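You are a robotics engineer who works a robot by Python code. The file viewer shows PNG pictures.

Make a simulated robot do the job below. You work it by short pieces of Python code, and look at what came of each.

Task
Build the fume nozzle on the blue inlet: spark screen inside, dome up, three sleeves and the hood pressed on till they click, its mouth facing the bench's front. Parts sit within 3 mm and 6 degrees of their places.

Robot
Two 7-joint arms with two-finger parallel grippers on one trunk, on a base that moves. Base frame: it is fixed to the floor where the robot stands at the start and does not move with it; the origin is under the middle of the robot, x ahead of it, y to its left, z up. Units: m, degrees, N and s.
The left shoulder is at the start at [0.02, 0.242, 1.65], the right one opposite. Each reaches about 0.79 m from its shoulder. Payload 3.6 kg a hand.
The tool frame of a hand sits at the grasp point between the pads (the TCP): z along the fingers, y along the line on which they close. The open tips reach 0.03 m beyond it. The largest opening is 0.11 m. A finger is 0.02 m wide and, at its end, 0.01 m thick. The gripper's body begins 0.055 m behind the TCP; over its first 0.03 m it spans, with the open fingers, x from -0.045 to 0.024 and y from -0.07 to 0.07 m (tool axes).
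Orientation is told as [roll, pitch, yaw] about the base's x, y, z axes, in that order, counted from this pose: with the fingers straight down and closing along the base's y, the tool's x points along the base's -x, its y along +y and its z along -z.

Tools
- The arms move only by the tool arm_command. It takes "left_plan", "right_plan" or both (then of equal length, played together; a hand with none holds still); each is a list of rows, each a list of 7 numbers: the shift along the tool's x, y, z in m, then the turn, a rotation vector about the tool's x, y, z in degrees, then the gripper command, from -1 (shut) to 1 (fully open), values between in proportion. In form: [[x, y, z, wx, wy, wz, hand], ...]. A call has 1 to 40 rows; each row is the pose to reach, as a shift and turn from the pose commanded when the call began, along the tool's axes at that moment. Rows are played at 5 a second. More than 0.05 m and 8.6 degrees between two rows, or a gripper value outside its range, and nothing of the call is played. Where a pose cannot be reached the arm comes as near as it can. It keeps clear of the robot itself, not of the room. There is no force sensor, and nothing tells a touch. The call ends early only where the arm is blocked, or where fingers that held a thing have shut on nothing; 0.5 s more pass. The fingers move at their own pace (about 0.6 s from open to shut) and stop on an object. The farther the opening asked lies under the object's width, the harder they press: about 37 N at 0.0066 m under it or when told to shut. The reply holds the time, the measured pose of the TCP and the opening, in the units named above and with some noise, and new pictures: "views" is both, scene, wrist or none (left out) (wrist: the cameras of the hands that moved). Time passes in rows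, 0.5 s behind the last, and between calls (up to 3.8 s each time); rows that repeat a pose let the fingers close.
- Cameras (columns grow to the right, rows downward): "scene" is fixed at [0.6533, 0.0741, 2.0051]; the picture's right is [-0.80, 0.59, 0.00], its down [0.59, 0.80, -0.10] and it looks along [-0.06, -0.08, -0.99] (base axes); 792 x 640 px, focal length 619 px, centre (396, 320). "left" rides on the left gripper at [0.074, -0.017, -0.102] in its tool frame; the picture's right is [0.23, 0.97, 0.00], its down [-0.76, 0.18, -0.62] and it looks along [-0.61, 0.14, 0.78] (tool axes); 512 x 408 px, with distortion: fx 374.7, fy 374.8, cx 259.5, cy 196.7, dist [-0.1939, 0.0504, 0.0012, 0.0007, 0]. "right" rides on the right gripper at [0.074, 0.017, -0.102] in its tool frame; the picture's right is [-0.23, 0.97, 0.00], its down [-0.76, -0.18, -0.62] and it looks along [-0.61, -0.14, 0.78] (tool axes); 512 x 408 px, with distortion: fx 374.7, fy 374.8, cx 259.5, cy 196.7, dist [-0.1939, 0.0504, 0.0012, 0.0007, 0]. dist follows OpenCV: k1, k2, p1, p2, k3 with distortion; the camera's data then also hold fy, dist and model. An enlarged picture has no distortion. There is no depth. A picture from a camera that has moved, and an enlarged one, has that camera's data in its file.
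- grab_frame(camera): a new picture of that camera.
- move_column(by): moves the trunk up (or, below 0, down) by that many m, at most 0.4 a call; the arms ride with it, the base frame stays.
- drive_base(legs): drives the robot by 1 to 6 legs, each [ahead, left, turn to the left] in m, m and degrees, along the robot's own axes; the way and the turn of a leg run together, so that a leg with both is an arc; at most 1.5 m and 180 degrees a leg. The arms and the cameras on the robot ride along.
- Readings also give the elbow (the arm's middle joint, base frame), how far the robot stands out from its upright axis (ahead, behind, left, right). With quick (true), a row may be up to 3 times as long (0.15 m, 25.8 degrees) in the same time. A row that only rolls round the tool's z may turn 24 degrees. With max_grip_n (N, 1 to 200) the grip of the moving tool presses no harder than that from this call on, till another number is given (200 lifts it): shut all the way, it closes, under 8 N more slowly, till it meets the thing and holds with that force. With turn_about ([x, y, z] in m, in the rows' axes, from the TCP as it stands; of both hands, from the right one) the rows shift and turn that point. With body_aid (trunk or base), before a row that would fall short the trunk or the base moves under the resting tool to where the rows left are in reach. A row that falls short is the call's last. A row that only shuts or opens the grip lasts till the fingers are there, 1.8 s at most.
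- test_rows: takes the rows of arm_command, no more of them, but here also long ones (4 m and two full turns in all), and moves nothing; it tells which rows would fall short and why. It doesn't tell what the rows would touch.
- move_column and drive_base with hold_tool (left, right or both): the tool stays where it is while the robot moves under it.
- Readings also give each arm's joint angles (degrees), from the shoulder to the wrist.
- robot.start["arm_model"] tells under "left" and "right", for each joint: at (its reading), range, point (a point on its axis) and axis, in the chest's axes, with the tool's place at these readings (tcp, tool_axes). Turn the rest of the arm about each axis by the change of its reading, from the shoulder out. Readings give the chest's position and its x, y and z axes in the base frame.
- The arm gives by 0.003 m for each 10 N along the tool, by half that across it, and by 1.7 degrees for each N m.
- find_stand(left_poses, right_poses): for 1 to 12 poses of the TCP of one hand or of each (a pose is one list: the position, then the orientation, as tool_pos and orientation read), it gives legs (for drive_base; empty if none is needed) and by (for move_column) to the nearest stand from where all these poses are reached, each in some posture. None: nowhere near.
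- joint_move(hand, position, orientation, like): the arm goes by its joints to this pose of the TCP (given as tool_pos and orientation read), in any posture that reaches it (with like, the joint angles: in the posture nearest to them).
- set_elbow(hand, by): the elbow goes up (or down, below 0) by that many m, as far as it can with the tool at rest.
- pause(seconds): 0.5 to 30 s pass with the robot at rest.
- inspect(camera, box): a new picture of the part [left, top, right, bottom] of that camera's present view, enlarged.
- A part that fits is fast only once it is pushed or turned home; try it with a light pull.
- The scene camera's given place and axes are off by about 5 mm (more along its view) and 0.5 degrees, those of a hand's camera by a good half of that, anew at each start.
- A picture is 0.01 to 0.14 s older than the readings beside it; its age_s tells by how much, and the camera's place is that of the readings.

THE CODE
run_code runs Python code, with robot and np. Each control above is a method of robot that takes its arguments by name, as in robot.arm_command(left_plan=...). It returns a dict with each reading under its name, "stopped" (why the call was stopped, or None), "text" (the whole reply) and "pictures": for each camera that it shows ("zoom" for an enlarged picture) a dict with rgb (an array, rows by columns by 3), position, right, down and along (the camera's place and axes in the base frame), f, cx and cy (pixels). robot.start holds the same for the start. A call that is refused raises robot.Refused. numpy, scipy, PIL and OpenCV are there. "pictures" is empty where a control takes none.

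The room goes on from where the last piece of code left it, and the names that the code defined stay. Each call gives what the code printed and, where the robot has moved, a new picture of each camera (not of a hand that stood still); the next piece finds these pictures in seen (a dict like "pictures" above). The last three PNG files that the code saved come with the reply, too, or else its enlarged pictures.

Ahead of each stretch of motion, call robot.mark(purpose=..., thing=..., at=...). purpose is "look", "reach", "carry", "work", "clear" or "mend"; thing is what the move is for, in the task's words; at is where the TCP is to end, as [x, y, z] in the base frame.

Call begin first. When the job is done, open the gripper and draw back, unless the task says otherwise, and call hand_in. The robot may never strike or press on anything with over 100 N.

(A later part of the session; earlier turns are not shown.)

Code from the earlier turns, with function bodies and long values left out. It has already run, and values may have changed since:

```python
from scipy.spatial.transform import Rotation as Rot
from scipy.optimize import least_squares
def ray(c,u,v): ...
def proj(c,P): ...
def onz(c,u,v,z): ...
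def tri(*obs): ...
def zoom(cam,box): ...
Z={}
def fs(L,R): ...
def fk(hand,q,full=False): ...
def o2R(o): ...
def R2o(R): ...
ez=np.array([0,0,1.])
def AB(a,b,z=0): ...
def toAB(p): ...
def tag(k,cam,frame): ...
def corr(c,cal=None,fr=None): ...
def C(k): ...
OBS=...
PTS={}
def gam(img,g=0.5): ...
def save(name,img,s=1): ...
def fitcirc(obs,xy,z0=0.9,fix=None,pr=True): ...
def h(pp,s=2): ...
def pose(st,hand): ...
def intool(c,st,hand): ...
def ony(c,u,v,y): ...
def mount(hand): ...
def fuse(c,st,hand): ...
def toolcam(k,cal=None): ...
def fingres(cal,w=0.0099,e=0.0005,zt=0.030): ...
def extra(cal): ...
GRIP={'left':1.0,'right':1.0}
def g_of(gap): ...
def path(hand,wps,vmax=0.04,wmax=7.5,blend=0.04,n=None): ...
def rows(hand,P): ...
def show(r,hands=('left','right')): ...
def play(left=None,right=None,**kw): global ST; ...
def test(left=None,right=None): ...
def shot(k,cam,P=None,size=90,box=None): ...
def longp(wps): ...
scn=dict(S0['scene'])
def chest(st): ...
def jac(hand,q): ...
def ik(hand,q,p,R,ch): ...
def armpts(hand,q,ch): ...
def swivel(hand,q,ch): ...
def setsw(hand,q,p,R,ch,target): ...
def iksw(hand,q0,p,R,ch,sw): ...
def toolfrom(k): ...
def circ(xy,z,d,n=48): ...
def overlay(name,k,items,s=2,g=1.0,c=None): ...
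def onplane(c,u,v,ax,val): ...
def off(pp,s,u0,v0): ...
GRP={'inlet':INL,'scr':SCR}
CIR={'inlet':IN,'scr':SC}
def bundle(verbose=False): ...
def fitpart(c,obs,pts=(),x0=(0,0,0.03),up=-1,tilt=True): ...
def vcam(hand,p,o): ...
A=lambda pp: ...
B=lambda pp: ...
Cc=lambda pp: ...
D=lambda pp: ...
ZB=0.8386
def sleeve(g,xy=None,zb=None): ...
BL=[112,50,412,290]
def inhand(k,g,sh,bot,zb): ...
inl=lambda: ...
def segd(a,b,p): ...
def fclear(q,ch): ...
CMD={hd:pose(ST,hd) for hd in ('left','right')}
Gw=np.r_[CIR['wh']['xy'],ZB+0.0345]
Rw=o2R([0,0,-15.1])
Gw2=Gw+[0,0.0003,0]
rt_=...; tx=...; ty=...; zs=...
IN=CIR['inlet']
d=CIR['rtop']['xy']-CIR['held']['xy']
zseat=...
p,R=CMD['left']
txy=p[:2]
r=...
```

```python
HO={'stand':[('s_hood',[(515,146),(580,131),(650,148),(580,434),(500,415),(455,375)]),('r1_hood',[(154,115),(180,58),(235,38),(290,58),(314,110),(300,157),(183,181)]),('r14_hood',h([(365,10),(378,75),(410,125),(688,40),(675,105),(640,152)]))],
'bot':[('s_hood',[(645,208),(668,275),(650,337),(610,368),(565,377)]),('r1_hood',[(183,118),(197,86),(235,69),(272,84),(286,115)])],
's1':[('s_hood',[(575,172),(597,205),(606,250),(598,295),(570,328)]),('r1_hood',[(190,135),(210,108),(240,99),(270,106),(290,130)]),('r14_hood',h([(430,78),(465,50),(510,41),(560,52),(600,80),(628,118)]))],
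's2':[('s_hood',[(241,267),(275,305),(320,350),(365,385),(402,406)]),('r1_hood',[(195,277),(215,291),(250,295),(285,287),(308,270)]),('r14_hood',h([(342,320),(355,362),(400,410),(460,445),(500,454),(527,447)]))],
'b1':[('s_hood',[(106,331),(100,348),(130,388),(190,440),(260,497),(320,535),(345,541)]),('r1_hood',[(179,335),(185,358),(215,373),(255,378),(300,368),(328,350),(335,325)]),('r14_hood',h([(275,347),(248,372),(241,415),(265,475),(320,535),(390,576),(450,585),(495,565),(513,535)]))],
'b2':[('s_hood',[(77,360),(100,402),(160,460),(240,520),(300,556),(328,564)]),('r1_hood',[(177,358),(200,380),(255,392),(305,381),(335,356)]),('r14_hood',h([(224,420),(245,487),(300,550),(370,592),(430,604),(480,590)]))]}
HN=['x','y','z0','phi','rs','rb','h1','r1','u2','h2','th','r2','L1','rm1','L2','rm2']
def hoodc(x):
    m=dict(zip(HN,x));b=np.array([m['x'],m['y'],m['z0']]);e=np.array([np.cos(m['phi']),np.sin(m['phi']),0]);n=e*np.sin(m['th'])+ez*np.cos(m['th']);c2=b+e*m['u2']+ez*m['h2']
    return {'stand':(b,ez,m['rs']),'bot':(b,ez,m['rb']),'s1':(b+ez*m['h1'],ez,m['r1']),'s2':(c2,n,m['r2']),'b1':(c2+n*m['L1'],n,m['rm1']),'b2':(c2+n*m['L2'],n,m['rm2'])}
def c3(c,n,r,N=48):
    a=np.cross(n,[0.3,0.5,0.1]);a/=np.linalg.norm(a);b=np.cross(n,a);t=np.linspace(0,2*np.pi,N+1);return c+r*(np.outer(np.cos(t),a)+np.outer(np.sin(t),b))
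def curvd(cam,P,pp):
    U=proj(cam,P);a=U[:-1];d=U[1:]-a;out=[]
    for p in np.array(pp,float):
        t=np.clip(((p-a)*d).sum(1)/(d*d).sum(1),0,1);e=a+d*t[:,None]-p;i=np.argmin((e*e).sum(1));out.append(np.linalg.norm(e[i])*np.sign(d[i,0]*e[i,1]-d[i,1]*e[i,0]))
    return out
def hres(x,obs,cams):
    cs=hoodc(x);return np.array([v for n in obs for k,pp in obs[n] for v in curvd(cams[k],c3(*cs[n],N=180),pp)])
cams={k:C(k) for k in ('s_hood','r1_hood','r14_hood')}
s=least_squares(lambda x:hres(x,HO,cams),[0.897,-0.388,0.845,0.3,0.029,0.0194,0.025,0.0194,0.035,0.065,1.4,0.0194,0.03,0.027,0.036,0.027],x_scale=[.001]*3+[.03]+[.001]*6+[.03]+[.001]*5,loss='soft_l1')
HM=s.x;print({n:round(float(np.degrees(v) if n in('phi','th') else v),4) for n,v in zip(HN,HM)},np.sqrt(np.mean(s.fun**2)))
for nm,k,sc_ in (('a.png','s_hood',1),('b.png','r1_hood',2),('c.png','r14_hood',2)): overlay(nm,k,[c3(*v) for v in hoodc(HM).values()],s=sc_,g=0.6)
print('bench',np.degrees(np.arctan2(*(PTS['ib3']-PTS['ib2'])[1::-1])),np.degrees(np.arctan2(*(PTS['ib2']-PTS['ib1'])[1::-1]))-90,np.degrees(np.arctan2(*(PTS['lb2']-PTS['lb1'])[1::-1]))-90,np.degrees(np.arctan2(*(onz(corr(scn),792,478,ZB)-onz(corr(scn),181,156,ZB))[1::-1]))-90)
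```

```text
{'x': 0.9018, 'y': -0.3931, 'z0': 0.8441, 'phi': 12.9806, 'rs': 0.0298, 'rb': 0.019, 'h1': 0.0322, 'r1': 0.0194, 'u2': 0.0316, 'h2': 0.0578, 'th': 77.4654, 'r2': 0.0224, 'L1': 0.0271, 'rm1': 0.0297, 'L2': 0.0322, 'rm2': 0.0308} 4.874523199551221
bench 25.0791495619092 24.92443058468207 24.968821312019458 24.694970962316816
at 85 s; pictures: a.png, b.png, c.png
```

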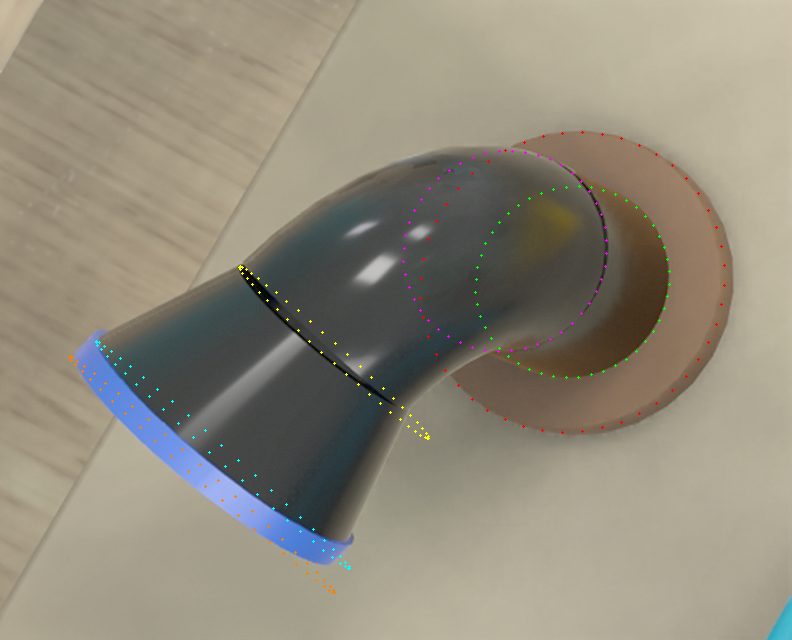

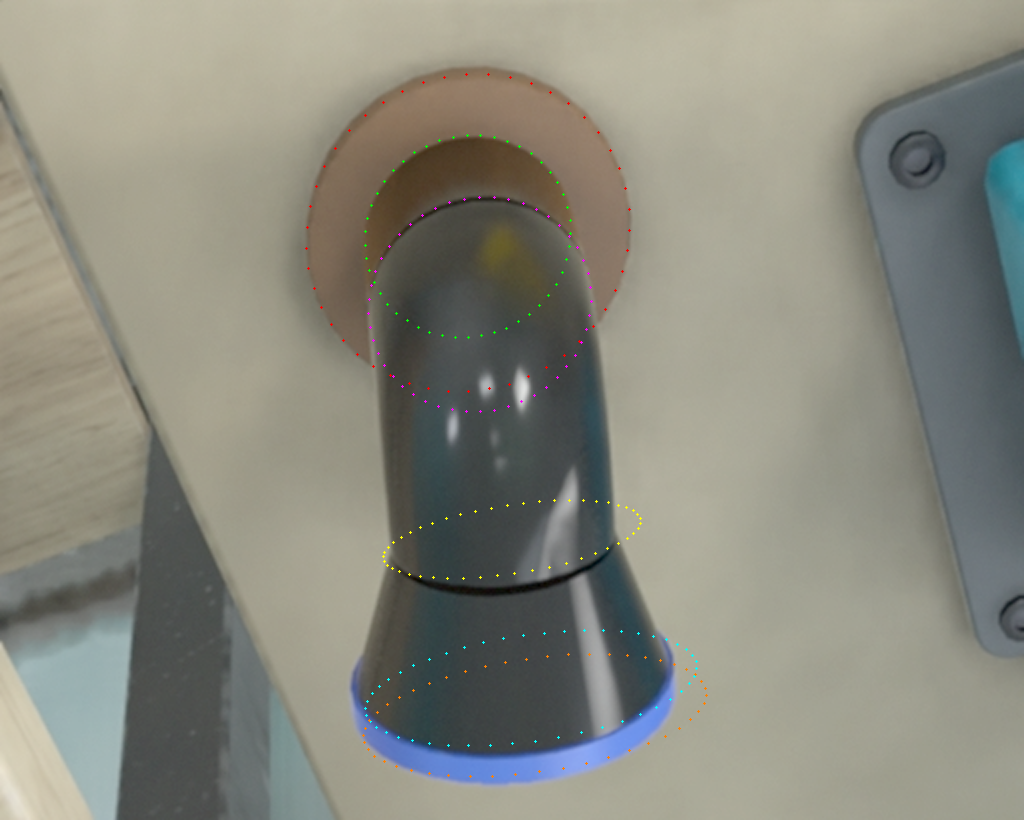

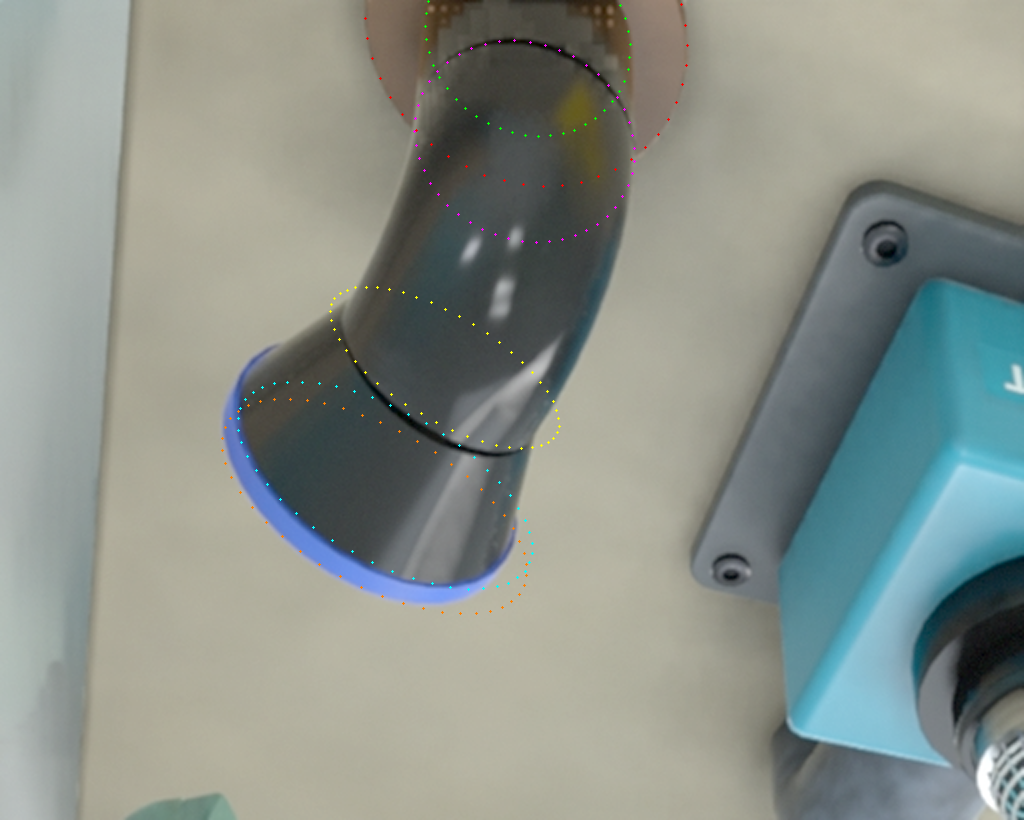

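```python
best=None
for th0 in (1.6,1.75,1.9):
    s=least_squares(lambda x:hres(x,HO,cams),[0.9018,-0.3931,0.8441,0.14,0.0298,0.0192,0.032,0.0192,0.036,0.062,th0,0.0192,0.028,0.028,0.033,0.028],x_scale=[.001]*3+[.03]+[.001]*6+[.03]+[.001]*5,loss='soft_l1',max_nfev=40)
    if best is None or s.cost<best.cost: best=s
s=best;HM=s.x;print({n:round(float(np.degrees(v) if n in('phi','th') else v),4) for n,v in zip(HN,HM)},np.sqrt(np.mean(s.fun**2)))
for nm,k,sc_ in (('a.png','s_hood',1),('c.png','r14_hood',2)): overlay(nm,k,[c3(*v) for v in hoodc(HM).values()],s=sc_,g=0.6)
```

```text
{'x': 0.9018, 'y': -0.393, 'z0': 0.8442, 'phi': 10.0973, 'rs': 0.0298, 'rb': 0.019, 'h1': 0.0319, 'r1': 0.0193, 'u2': 0.0291, 'h2': 0.0617, 'th': 89.9598, 'r2': 0.0195, 'L1': 0.0264, 'rm1': 0.0282, 'L2': 0.0318, 'rm2': 0.0287} 1.3612382484650456
at 85 s; pictures: a.png, c.png
```

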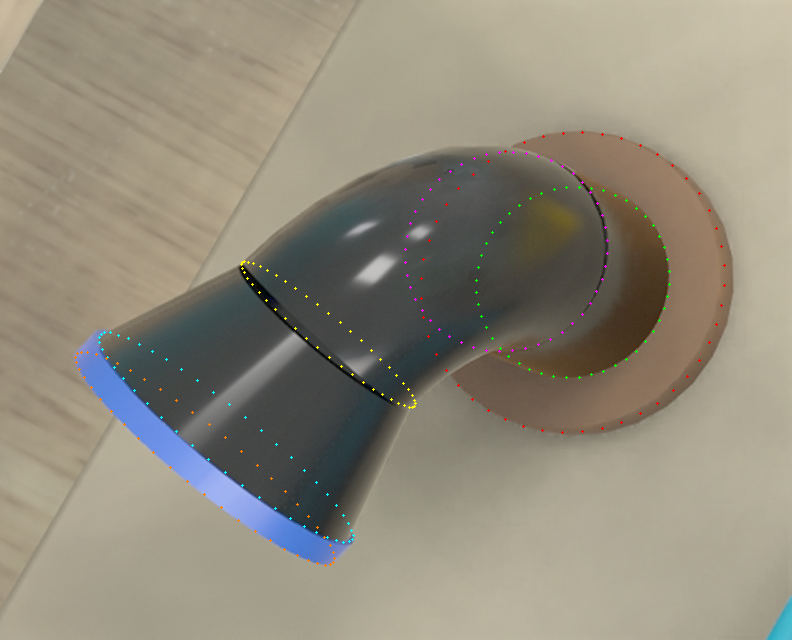

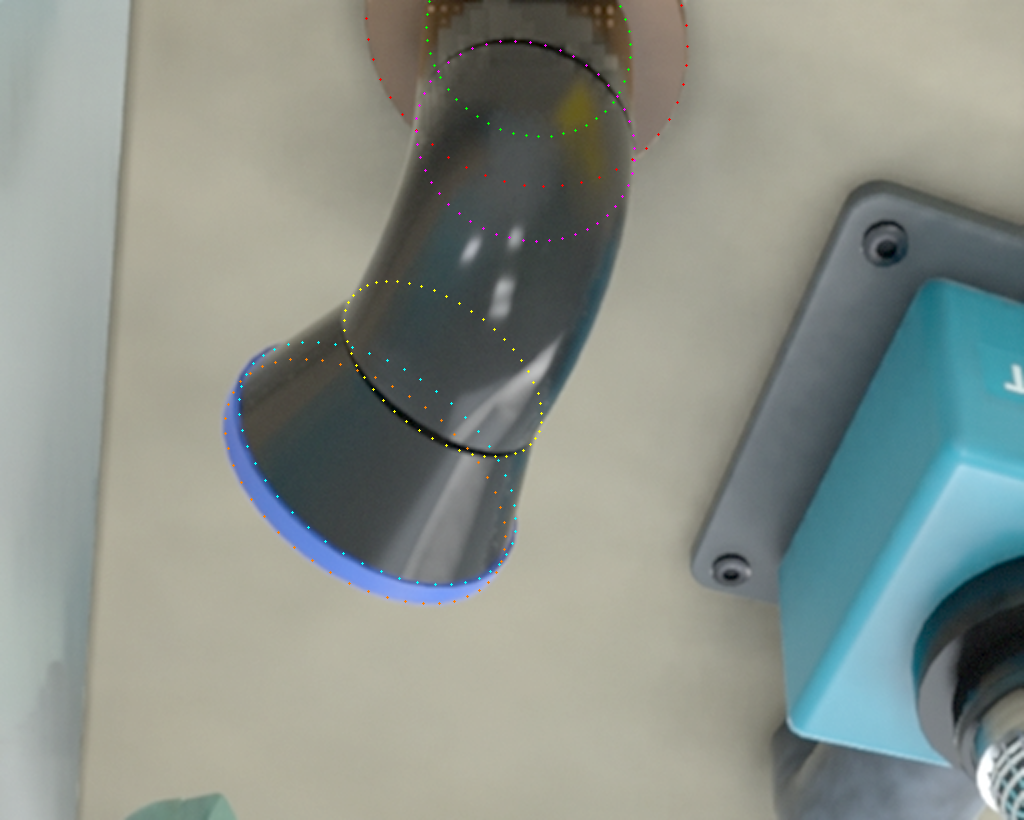

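```python
LW=([0.735,-0.10,1.18],[0,-20,-42])
c=vcam('left',*LW);print(c['position'],proj(c,[[tx,ty,z] for z in (0.915,0.977,1.032,1.08,1.11,1.17)]).round(0).tolist())
p,R=CMD['left'];g=g_of(0.062)
PL=path('left',[([p[0],p[1],1.16],[0,0,20],g),(*LW,1.0)],vmax=0.035,blend=0.03)
test(left=PL)
hx,hy,hz=HM[:3];ph=np.degrees(HM[3]);Gh=np.array([hx,hy,hz+0.041])
test(left=longp([([p[0],p[1],1.16],[0,0,20]),LW]),right=longp([(CMD['right'][0],R2o(CMD['right'][1])),(CMD['right'][0],R2o(CMD['right'][1])),([hx,hy,0.99],[0,0,ph]),(Gh,[0,0,ph]),([hx,hy,0.93],[0,0,ph]),([hx,hy,1.05],[0,0,70]),([hx,hy,1.16],[0,0,130]),([tx,ty,1.17],[0,0,205]),([tx,ty,1.11],[0,0,205])]))
```

```text
[ 0.6459 -0.0429  1.2505] [[245.0, 99.0], [240.0, 138.0], [234.0, 178.0], [228.0, 219.0], [225.0, 247.0], [216.0, 310.0]]
13 every row is in reach
9 every row is in reach
at 85 s; pictures: scene
```

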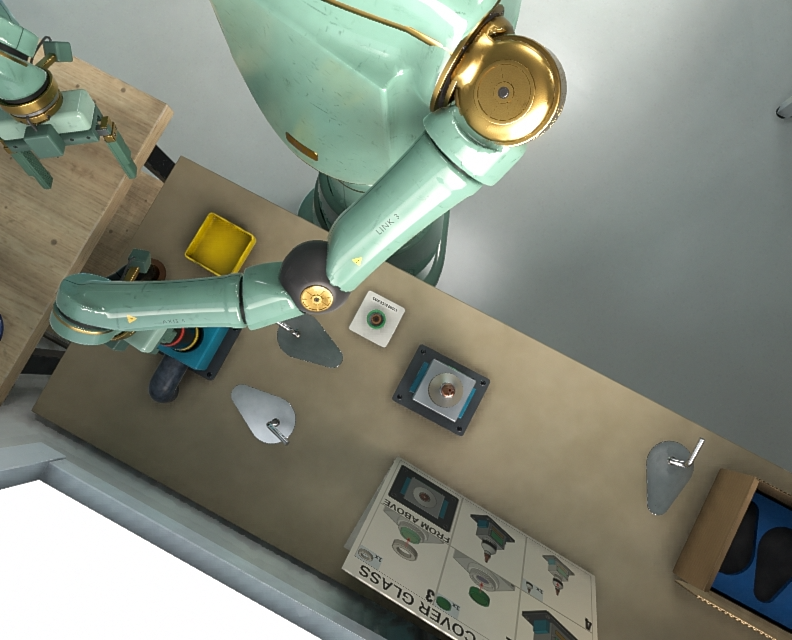

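```python
LW=([0.735,-0.10,1.22],[0,-20,-42])
p,R=CMD['left'];g=g_of(0.062)
robot.mark(purpose='clear',thing='smallest sleeve (white band)',at=LW[0])
GRIP['left']=g
PL=[(np.r_[p[:2],zseat],R,g)]+path('left',[([p[0],p[1],1.165],[0,0,20],g),(*LW,1.0)],vmax=0.035,blend=0.03)
r=play(left=PL)
shot('l38_t','left',P=[tx,ty,1.075],size=100);shot('r38_t','right',P=[tx,ty,1.075],size=100)
CMD['right']=toolfrom('r38_t')
robot.mark(purpose='reach',thing='hood',at=[float(v) for v in Gh])
PR=path('right',[([hx,hy,1.01],[0,0,ph],g_of(0.06)),(Gh,[0,0,ph])],vmax=0.033,blend=0.05)
test(right=PR);r=play(right=PR)
BR=[112,50,412,290]
shot('r39_h','right',box=BR)
overlay('a.png','l38_t',sleeve('wh',[tx,ty],zs),g=0.5);overlay('b.png','r38_t',sleeve('wh',[tx,ty],zs),g=0.5)
overlay('c.png','r39_h',[c3(*v) for v in list(hoodc(HM).values())[:4]],g=0.6);print(toolfrom('r39_h')[0],Gh)
```

```text
t 88.9 stopped None chest [0.4202, -0.3372, 1.4069]
left [0.7333, -0.1004, 1.2204] [0.1, -20.0, -42.2] gap 0.1084 q [46.1, 34.5, -37.7, 127.7, 117.9, -137.2, 60.7] elbow [0.5189, 0.1141, 1.236] | cmd [ 0.735 -0.1    1.22 ] [  0. -20. -42.]
13 every row is in reach
t 91.9 stopped None chest [0.4203, -0.3372, 1.4069]
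right [0.9024, -0.3937, 0.8844] [-0.3, -0.2, 10.0] gap 0.0603 q [48.1, 24.2, -79.6, 62.9, 79.0, -77.5, 70.6] elbow [0.7469, -0.5989, 1.2082] | cmd [ 0.9018 -0.393   0.8852] [ 0.   0.  10.1]
[ 0.9024 -0.3935  0.8852] [ 0.9018 -0.393   0.8852]
at 92 s; pictures: scene, right, left, a.png, b.png, c.png
```

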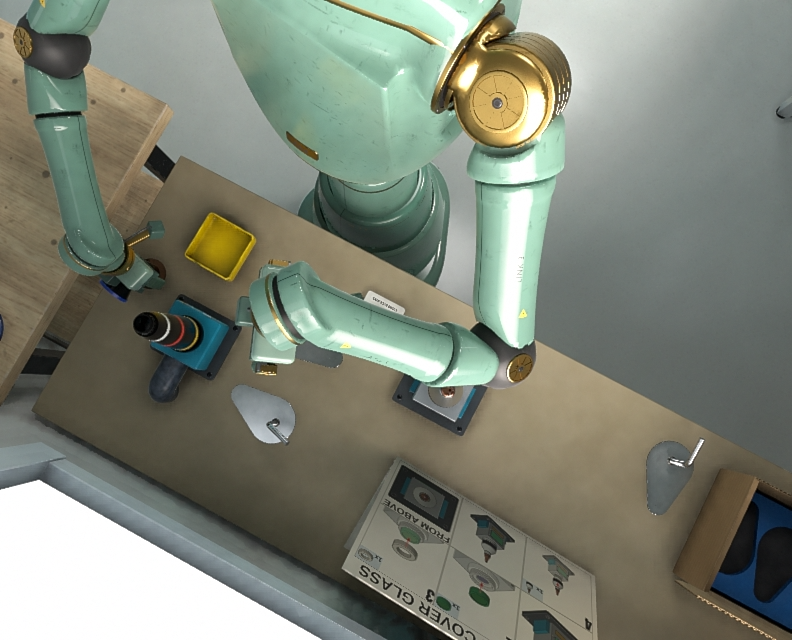

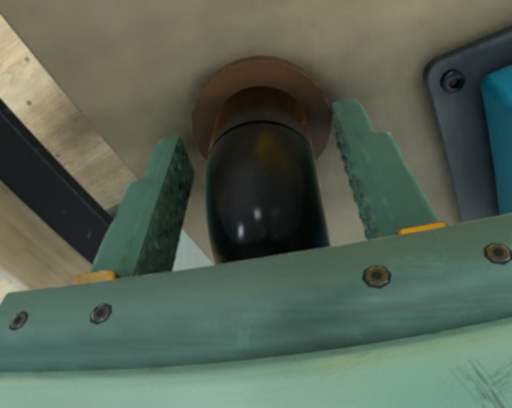

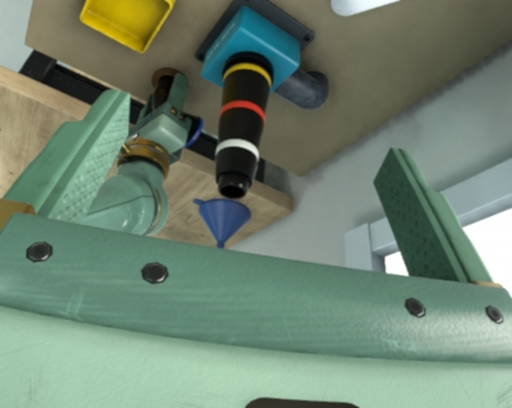

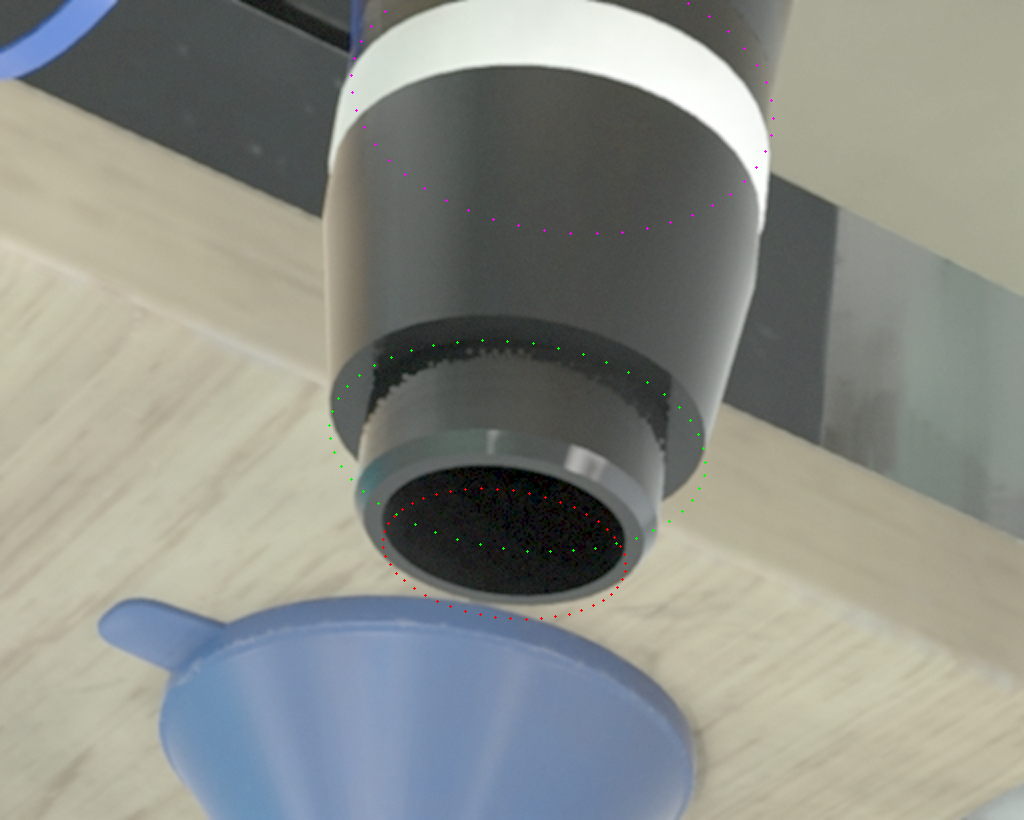

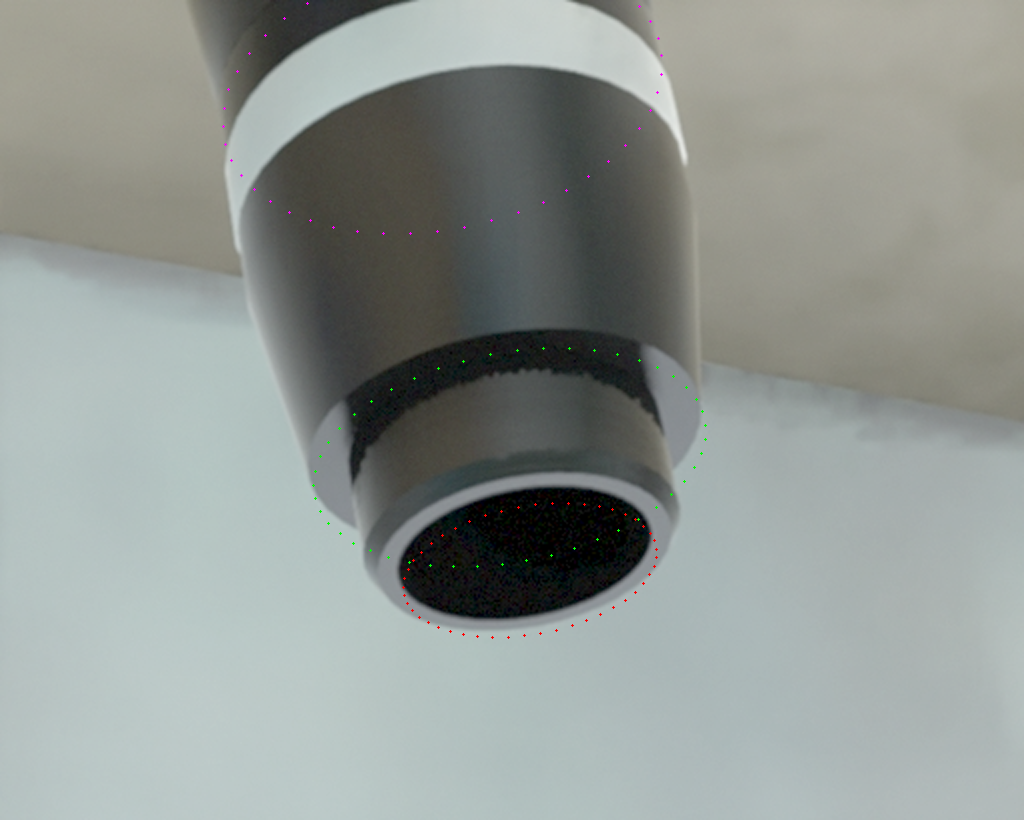

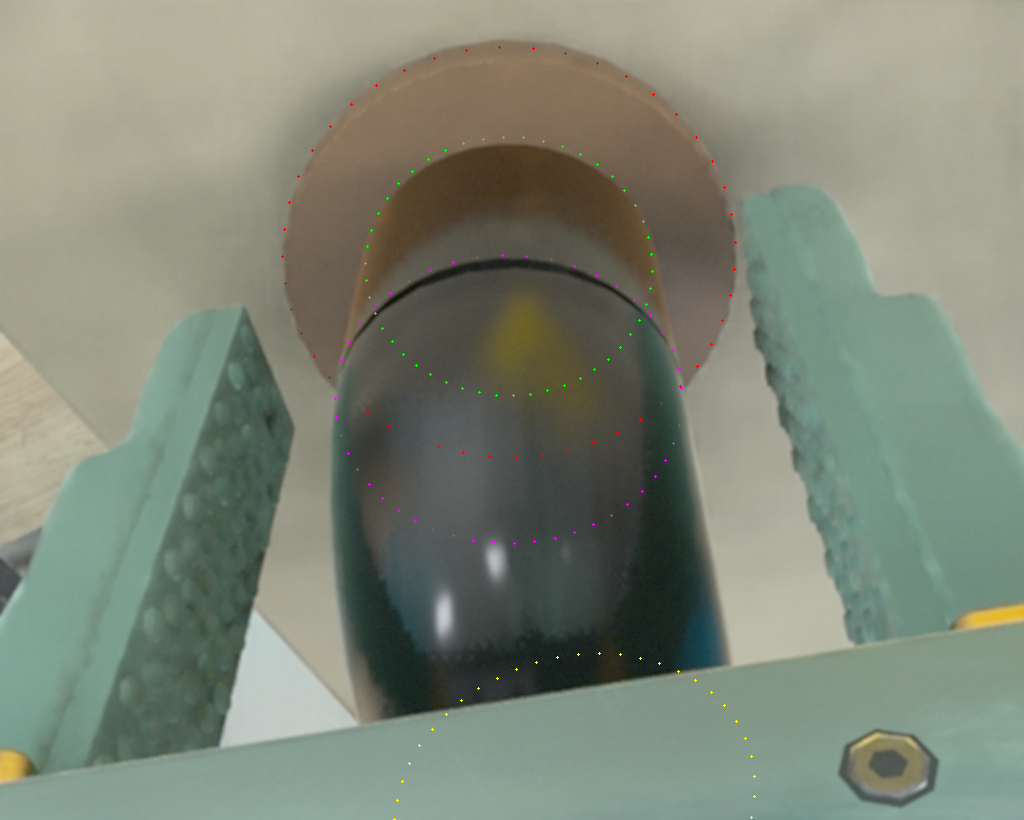

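```python
GRP['wtop']={'sh':[('l38_t',h([(330,405),(355,355),(420,323),(500,315),(600,333),(675,380),(705,440),(690,478),(345,447)])),('r38_t',h([(309,465),(345,400),(430,352),(550,329),(640,345),(700,412),(688,452),(325,505)]))],
 'rim_in':[('l38_t',h([(381,518),(410,480),(490,465),(580,487),(624,538),(595,580),(515,594),(420,570)])),('r38_t',h([(399,570),(440,520),(555,488),(625,503),(650,537),(605,590),(495,618),(420,603)]))]}
CIR['wtop']=fitcirc(GRP['wtop'],IN['xy'],1.08);bundle();IN=CIR['inlet']
p,R=CMD['right']
r=play(right=[(p,R,-1.0)],max_grip_n=35)
shot('r40_h','right',box=BR);print(toolfrom('r40_h')[0],R2o(toolfrom('r40_h')[1]))
tx,ty=CIR['wtop']['xy'];zs=CIR['wtop']['sh'][0]
if 0.035<r['right_finger_gap']<0.041:
    robot.mark(purpose='carry',thing='hood',at=[float(tx),float(ty),float(zs+0.045)])
    r=play(right=[(p+ez*d,R,-1.0) for d in (0.004,0.012,0.024,0.036,0.045)])
    shot('r41_h','right',box=BR)
    save('a.png',gam(Z['r40_h']['rgb'],0.6),2);save('b.png',gam(Z['r41_h']['rgb'],0.6),2)
    shot('l41_h','left',P=[hx+0.01,hy,0.91],size=120);save('c.png',gam(Z['l41_h']['rgb'],0.6),2)
```

```text
xy [ 0.9013 -0.2386] rms mm 0.48 {'sh': (1.0774, 'dia', 38.7), 'rim_in': (1.0904, 'dia', 24.2)}
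cost 160.0 798
scene [ -0.4  -4.7 -16.6] [ 0.28 -0.13  0.65] sd [2.6 3.  1. ] [0.15 0.12 0.04]
left [-1.3  0.3 -3.8] [-0.14  0.29  0.14] sd [0.2 0.4 0.7] [0.08 0.07 0.04]
right [-0.1  0.2 -0.3] [ 0.06 -0.    0.01] sd [0.2 0.4 0.7] [0.06 0.05 0.04]
inlet [ 0.9015 -0.2388] [0.4 0.3] {'rim_in': (0.9278, 45.1), 'ledge_in': (0.9207, 31.6), 'flange_top': (0.9153, 66.9), 'flange_bot': (0.9022, 67.4)}
scr [ 0.6397 -0.1852] [0.3 0.3] {'top': (0.8561, 43.6), 'bot': (0.839, 43.6)}
yel [0.5636 0.2875] [0.4 0.4] {'rim_in': (0.9151, 38.4), 'sh': (0.9021, 52.6), 'bot': (0.8417, 60.3)}
red [0.4526 0.2396] [0.4 0.5] {'rim_in': (0.9064, 31.2), 'sh': (0.894, 45.6), 'bot': (0.8369, 50.5)}
wh [0.6831 0.0309] [0.3 0.3] {'rim_in': (0.8987, 24.5), 'sh': (0.886, 38.7), 'bot': (0.8407, 45.9)}
ytop [ 0.9018 -0.2382] [0.5 0.5] {'sh': (0.9772, 52.4), 'rim_in': (0.9901, 38.6)}
rtop [ 0.902 -0.239] [0.5 0.5] {'sh': (1.0325, 45.5), 'rim_in': (1.0455, 31.2)}
wtop [ 0.9014 -0.2387] [0.6 0.6] {'sh': (1.0774, 38.7), 'rim_in': (1.0904, 24.2)}
t 93.0 stopped None chest [0.4203, -0.3371, 1.4069]
right [0.9019, -0.3931, 0.8851] [-0.3, -0.2, 10.0] gap 0.0382 q [48.2, 24.3, -79.5, 62.8, 79.2, -77.7, 70.5] elbow [0.7482, -0.5979, 1.211] | cmd [ 0.9018 -0.393   0.8852] [ 0.   0.  10.1]
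[ 0.902  -0.394   0.8847] [-0.307  -0.1571  9.9931]
t 94.3 stopped None chest [0.4203, -0.3372, 1.4069]
right [0.9031, -0.393, 0.9303] [-0.3, -0.3, 10.0] gap 0.0382 q [51.0, 28.8, -78.9, 73.3, 82.7, -85.2, 77.5] elbow [0.7569, -0.62, 1.2275] | cmd [ 0.9018 -0.393   0.9302] [ 0.   0.  10.1]
at 94 s; pictures: scene, right, a.png, b.png, c.png
```

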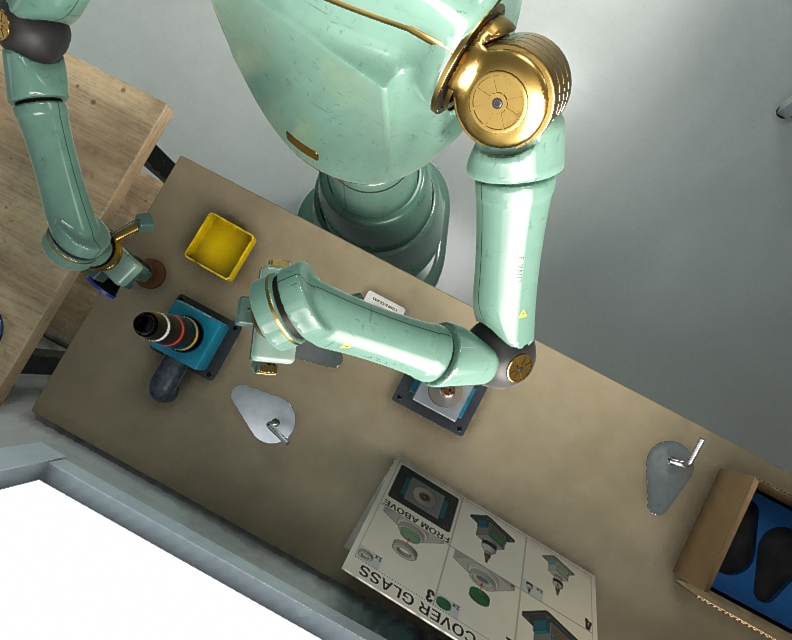

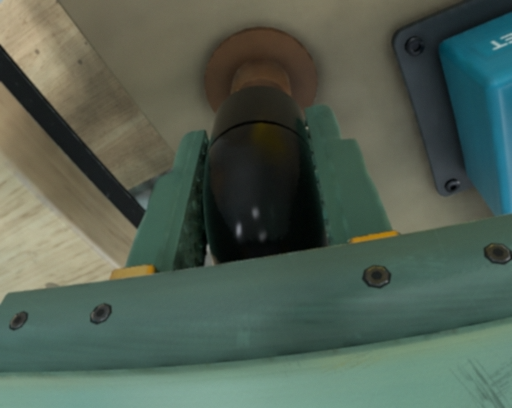

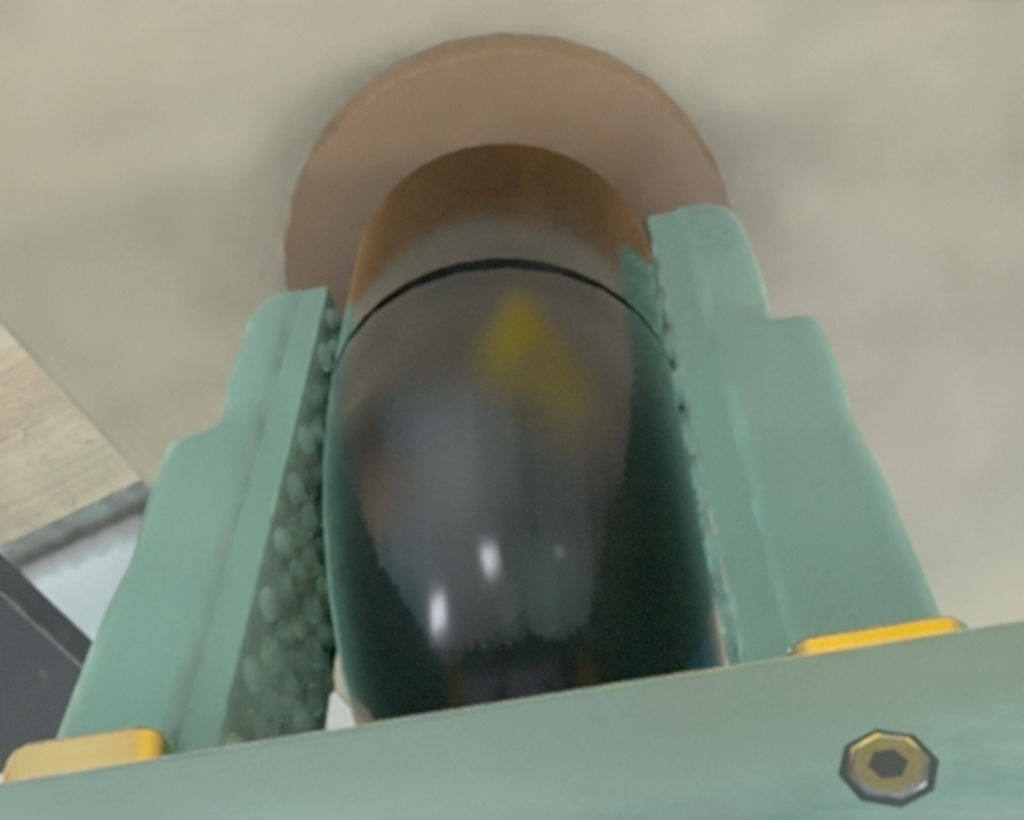

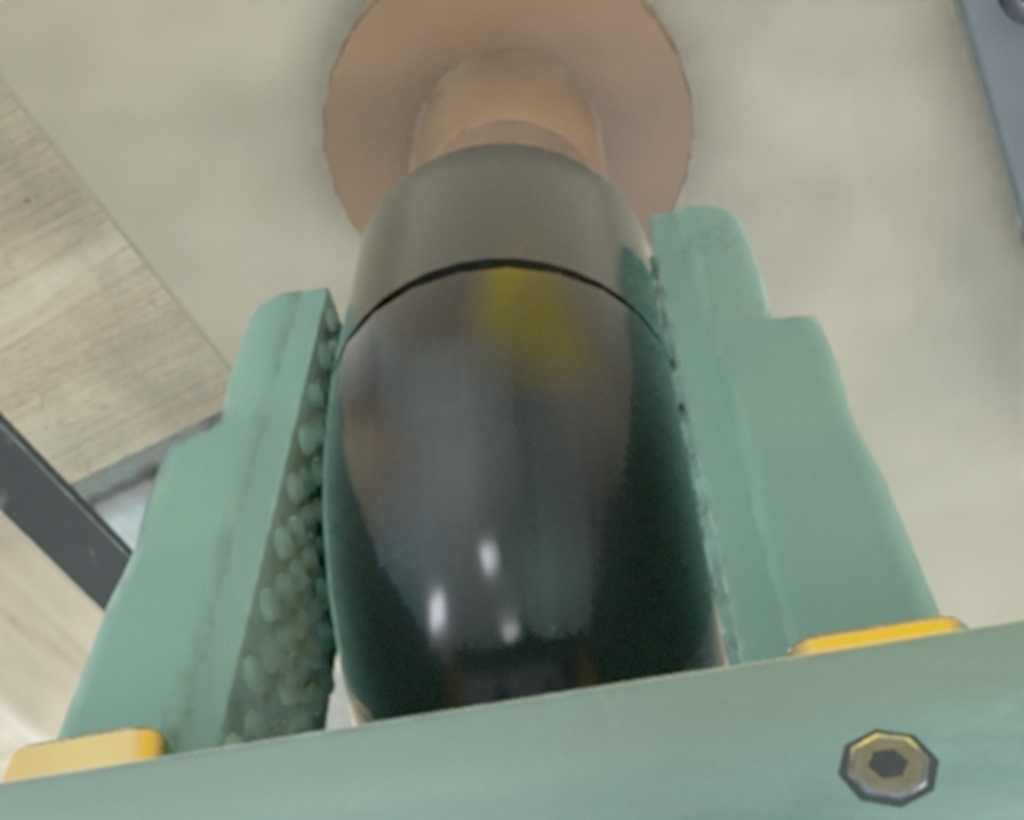

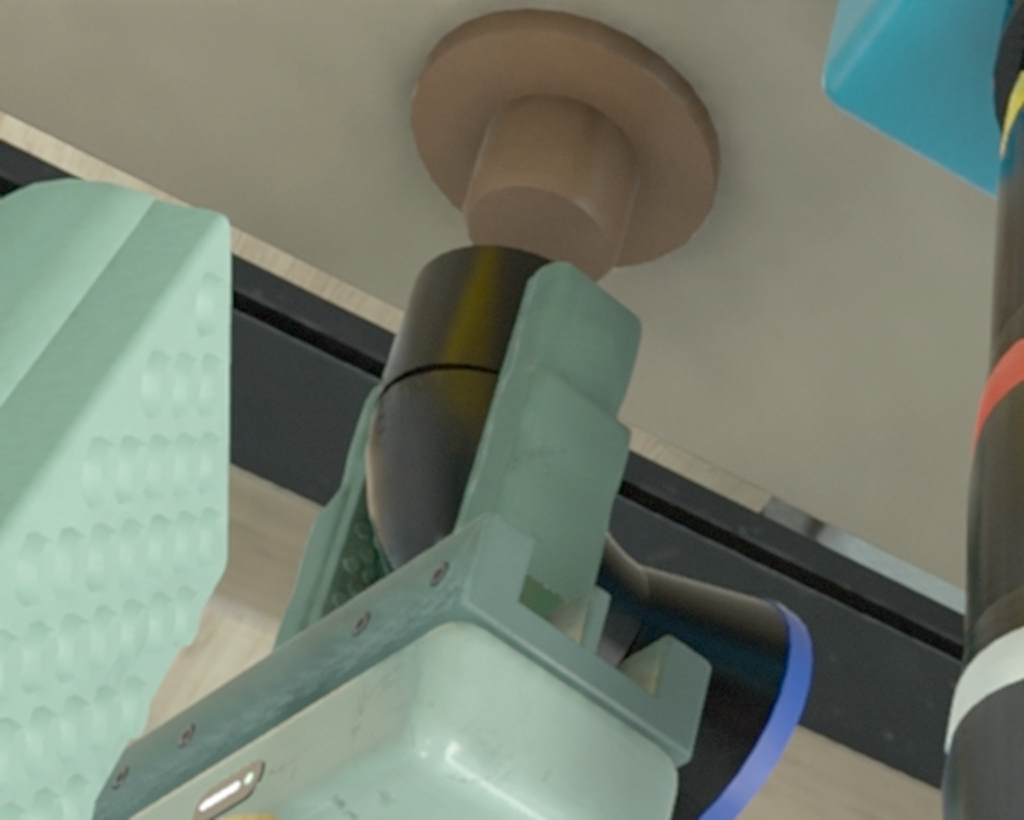

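```python
def rows(hand,P):
    p0,Rc=CMD[hand];out=[];prev=np.zeros(3)
    for p,R,g in P:
        w=Rot.from_matrix(Rc.T@R).as_rotvec(degrees=True);n=np.linalg.norm(w)
        if n>90:
            w2=w*(1-360/n)
            if np.linalg.norm(w2-prev)<np.linalg.norm(w-prev): w=w2
        prev=w;out.append([float(v) for v in np.r_[Rc.T@(p-p0),w,g]])
    return out
CMD['right']=toolfrom('r41_h')
hb=h([(505,143),(435,162),(380,205),(575,160),(630,205)])
xh=fitpart(toolcam('r41_h'),[(0,0.0193,hb),(0.0315,0.0193,h([(503,259),(420,278),(355,328),(590,280),(650,325)]))],x0=(0,0,0.041),tilt=False)
O=[0,-0.2,204.9];Hh=np.r_[np.array([tx,ty])-(o2R(O)@[-0.0003,0,0.041])[:2],zs+0.041+0.024]
P=path('right',[([hx,hy-0.005,1.175],[0,-0.2,135]),([Hh[0],Hh[1],1.175],[0,-0.2,204.9]),(Hh,O)],vmax=0.025,wmax=8.2,blend=0.07)
for p_,R_,g_ in P[-16:]: print(p_,R2o(R_).round(0)[2],round(np.hypot(p_[0]-tx,p_[1]-ty),3))
test(right=P);r=play(right=P)
shot('r42_in','right',box=[172,20,352,164]);shot('l42_in','left',P=[tx,ty,zs+0.02],size=90)
wt=lambda:[circ(CIR['wtop']['xy'],*(CIR['wtop'][n]*[1,2])) for n in ('rim_in','sh')]
overlay('a.png','r42_in',wt(),g=0.5);overlay('b.png','l42_in',wt(),g=0.5);print(toolfrom('r42_in')[0])
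```

```text
part [-0.0005 -0.      0.0415] tilt [ 0. -0.] rms 0.19
[ 0.902  -0.3967  1.104 ] 99.0 0.158
[ 0.902  -0.397   1.1197] 107.0 0.158
[ 0.9019 -0.397   1.1352] 115.0 0.158
[ 0.9019 -0.3945  1.1486] 123.0 0.156
[ 0.9018 -0.3888  1.1593] 131.0 0.15
[ 0.9018 -0.3798  1.1672] 139.0 0.141
[ 0.9018 -0.3675  1.1723] 147.0 0.129
[ 0.9018 -0.352   1.1747] 155.0 0.113
[ 0.9018 -0.3339  1.175 ] 163.0 0.095
[ 0.9018 -0.3155  1.175 ] 171.0 0.077
[ 0.9018 -0.2971  1.175 ] 179.0 0.058
[ 0.9018 -0.2787  1.1747] -173.0 0.04
[ 0.9018 -0.2603  1.1729] -165.0 0.022
[ 0.9018 -0.242   1.166 ] -157.0 0.003
[ 0.9018 -0.2385  1.1506] -155.0 0.0
[ 0.9018 -0.2385  1.1424] -155.0 0.0
27 every row is in reach
t 100.7 stopped None chest [0.4203, -0.337, 1.4069]
right [0.9034, -0.2377, 1.1432] [-0.4, -0.4, -155.2] gap 0.0382 q [68.1, 9.3, -66.3, 72.5, 106.3, -125.1, -88.5] elbow [0.7964, -0.5012, 1.2944] | cmd [ 0.9018 -0.2385  1.1424] [   0.    -0.2 -155.1]
[ 0.9033 -0.2379  1.1437]
at 101 s; pictures: scene, right, a.png, b.png
```

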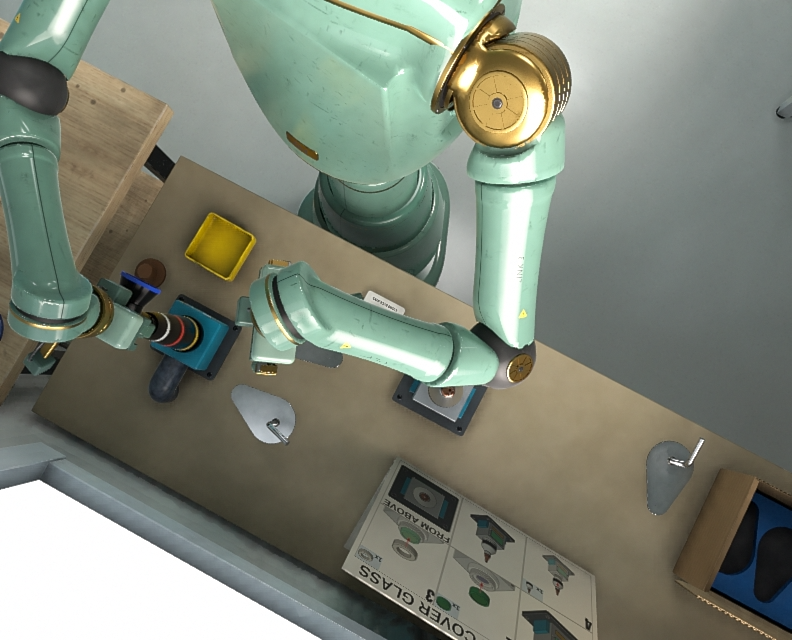

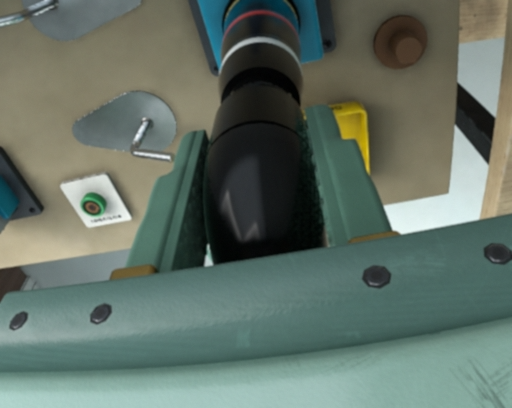

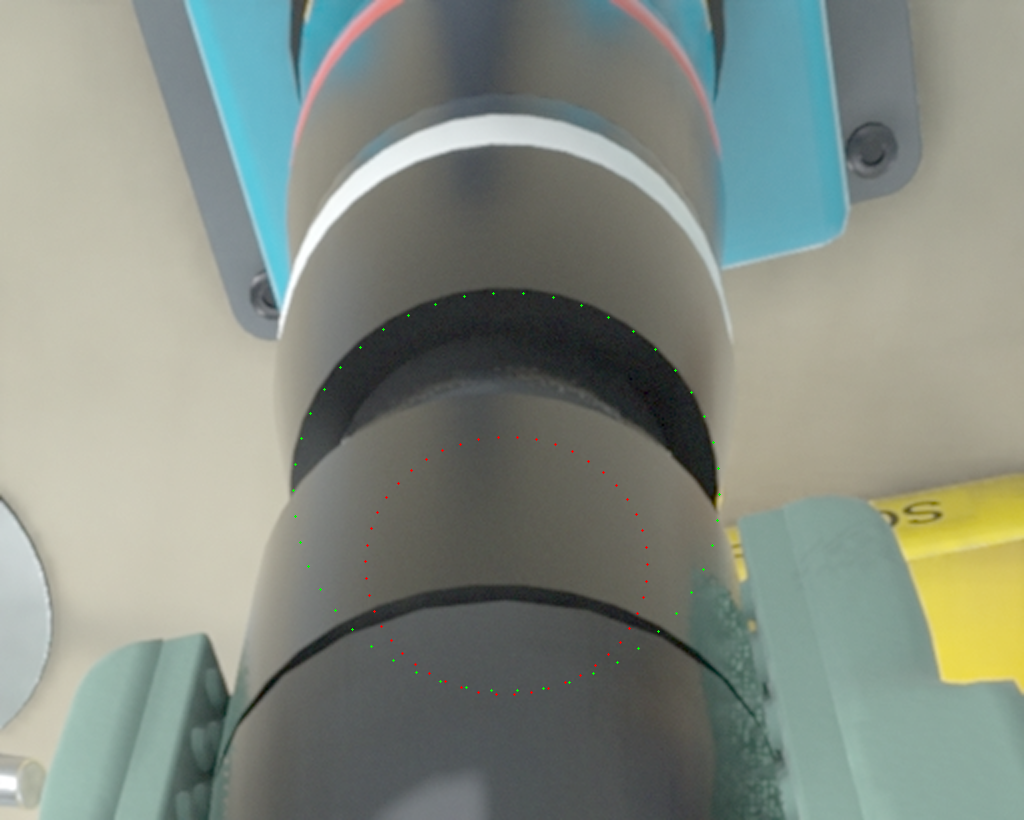

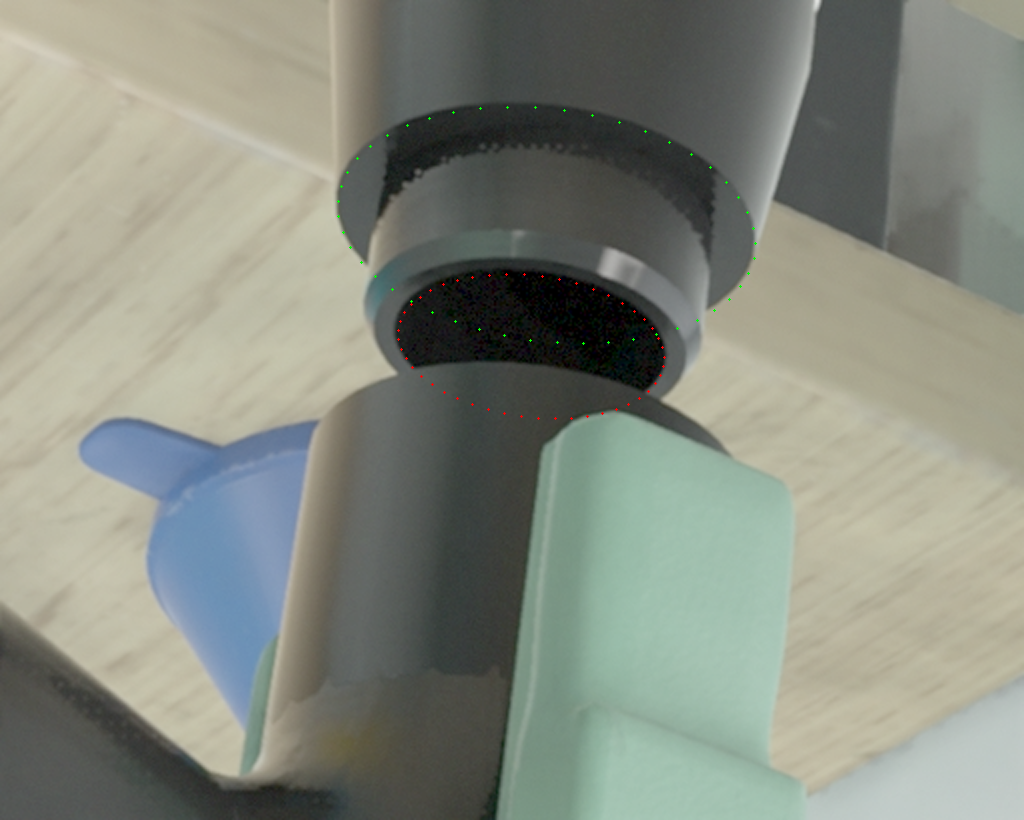

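```python
GRP['wtop']['sh']+=[('r42_in',h([(291,475),(315,390),(400,313),(505,288),(610,315),(690,388),(719,485)])),('l42_in',h([(337,200),(362,148),(430,113),(520,104),(630,122),(715,168),(755,240),(738,285),(355,252)]))]
OBS['ib1'].append(('r42_in',*h([(872,150)])[0]))
GRP['held']={'bt':[('r42_in',h([(505,390),(410,405),(340,443),(295,490),(600,409),(670,452),(715,505)])),('l42_in',h([(322,418),(350,394),(400,373),(490,362),(580,372),(660,400),(715,440)]))]}
CIR['held']={'xy':np.array([0.9027,-0.238]),'bt':np.array([1.102,0.0193])}
bundle();IN=CIR['inlet'];del GRP['held']
CMD['right']=toolfrom('r42_in');p,R=CMD['right'];hbw=p+R@xh[:3];print(p,R2o(R),hbw)
hxy=(hbw[:2]+CIR['held']['xy'])/2;hzb=(hbw[2]+CIR['held']['bt'][0])/2
loc=R.T@(np.r_[hxy,hzb]-p);R2=o2R([-0.1,-0.25,204.9])
seat=np.r_[CIR['wtop']['xy'],CIR['wtop']['sh'][0]]-R2@loc;print(loc,seat,seat-p)
if np.linalg.norm((seat-p)[:2])<0.004:
    r=play(right=[(seat+ez*z,R2,-1.0) for z in (0.022,0.017,0.013,0.009,0.006,0.004)])
    shot('r43_in','right',box=[172,20,352,164]);shot('l43_in','left',P=[tx,ty,zs+0.005],size=90)
    overlay('a.png','r43_in',wt()[1:],g=0.5);overlay('b.png','l43_in',wt()[1:],g=0.5);print(toolfrom('r43_in')[0])
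```

```text
cost 161.6 842
scene [ -0.5  -4.7 -16.5] [ 0.28 -0.13  0.64] sd [2.5 3.  1. ] [0.15 0.12 0.04]
left [-1.4  0.3 -3.7] [-0.14  0.3   0.13] sd [0.2 0.4 0.7] [0.07 0.06 0.04]
right [-0.1  0.2 -0.1] [ 0.07 -0.    0.01] sd [0.2 0.4 0.7] [0.06 0.05 0.04]
inlet [ 0.9016 -0.2387] [0.3 0.3] {'rim_in': (0.9277, 45.1), 'ledge_in': (0.9206, 31.6), 'flange_top': (0.9153, 66.9), 'flange_bot': (0.9021, 67.4)}
scr [ 0.6398 -0.1851] [0.3 0.3] {'top': (0.856, 43.6), 'bot': (0.839, 43.6)}
yel [0.5637 0.2876] [0.4 0.4] {'rim_in': (0.915, 38.4), 'sh': (0.902, 52.6), 'bot': (0.8416, 60.3)}
red [0.4526 0.2397] [0.3 0.4] {'rim_in': (0.9063, 31.2), 'sh': (0.8939, 45.6), 'bot': (0.8368, 50.4)}
wh [0.6832 0.031 ] [0.3 0.3] {'rim_in': (0.8987, 24.5), 'sh': (0.8859, 38.7), 'bot': (0.8406, 45.9)}
ytop [ 0.9018 -0.2382] [0.5 0.5] {'sh': (0.9771, 52.4), 'rim_in': (0.99, 38.6)}
rtop [ 0.902  -0.2389] [0.5 0.5] {'sh': (1.0325, 45.5), 'rim_in': (1.0454, 31.2)}
wtop [ 0.9015 -0.2385] [0.3 0.3] {'sh': (1.0773, 38.7), 'rim_in': (1.0903, 24.2)}
held [ 0.903 -0.238] [0.4 0.3] {'bt': (1.1038, 39.0)}
[ 0.9031 -0.238   1.1437] [  -0.3721   -0.3404 -155.2882] [ 0.9024 -0.2381  1.1022]
[-0.0002  0.0001  0.0407] [ 0.9018 -0.2384  1.118 ] [-0.0014 -0.0003 -0.0257]
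t 102.2 stopped None chest [0.4203, -0.3367, 1.407]
right [0.9022, -0.2385, 1.1232] [0.0, 0.1, -154.7] gap 0.0382 q [65.7, 9.3, -66.5, 72.6, 102.3, -122.6, -90.9] elbow [0.7868, -0.5038, 1.2845] | cmd [ 0.9018 -0.2384  1.122 ] [  -0.1    -0.25 -155.1 ]
[ 0.9016 -0.2389  1.123 ]
at 102 s; pictures: scene, right, a.png, b.png
```

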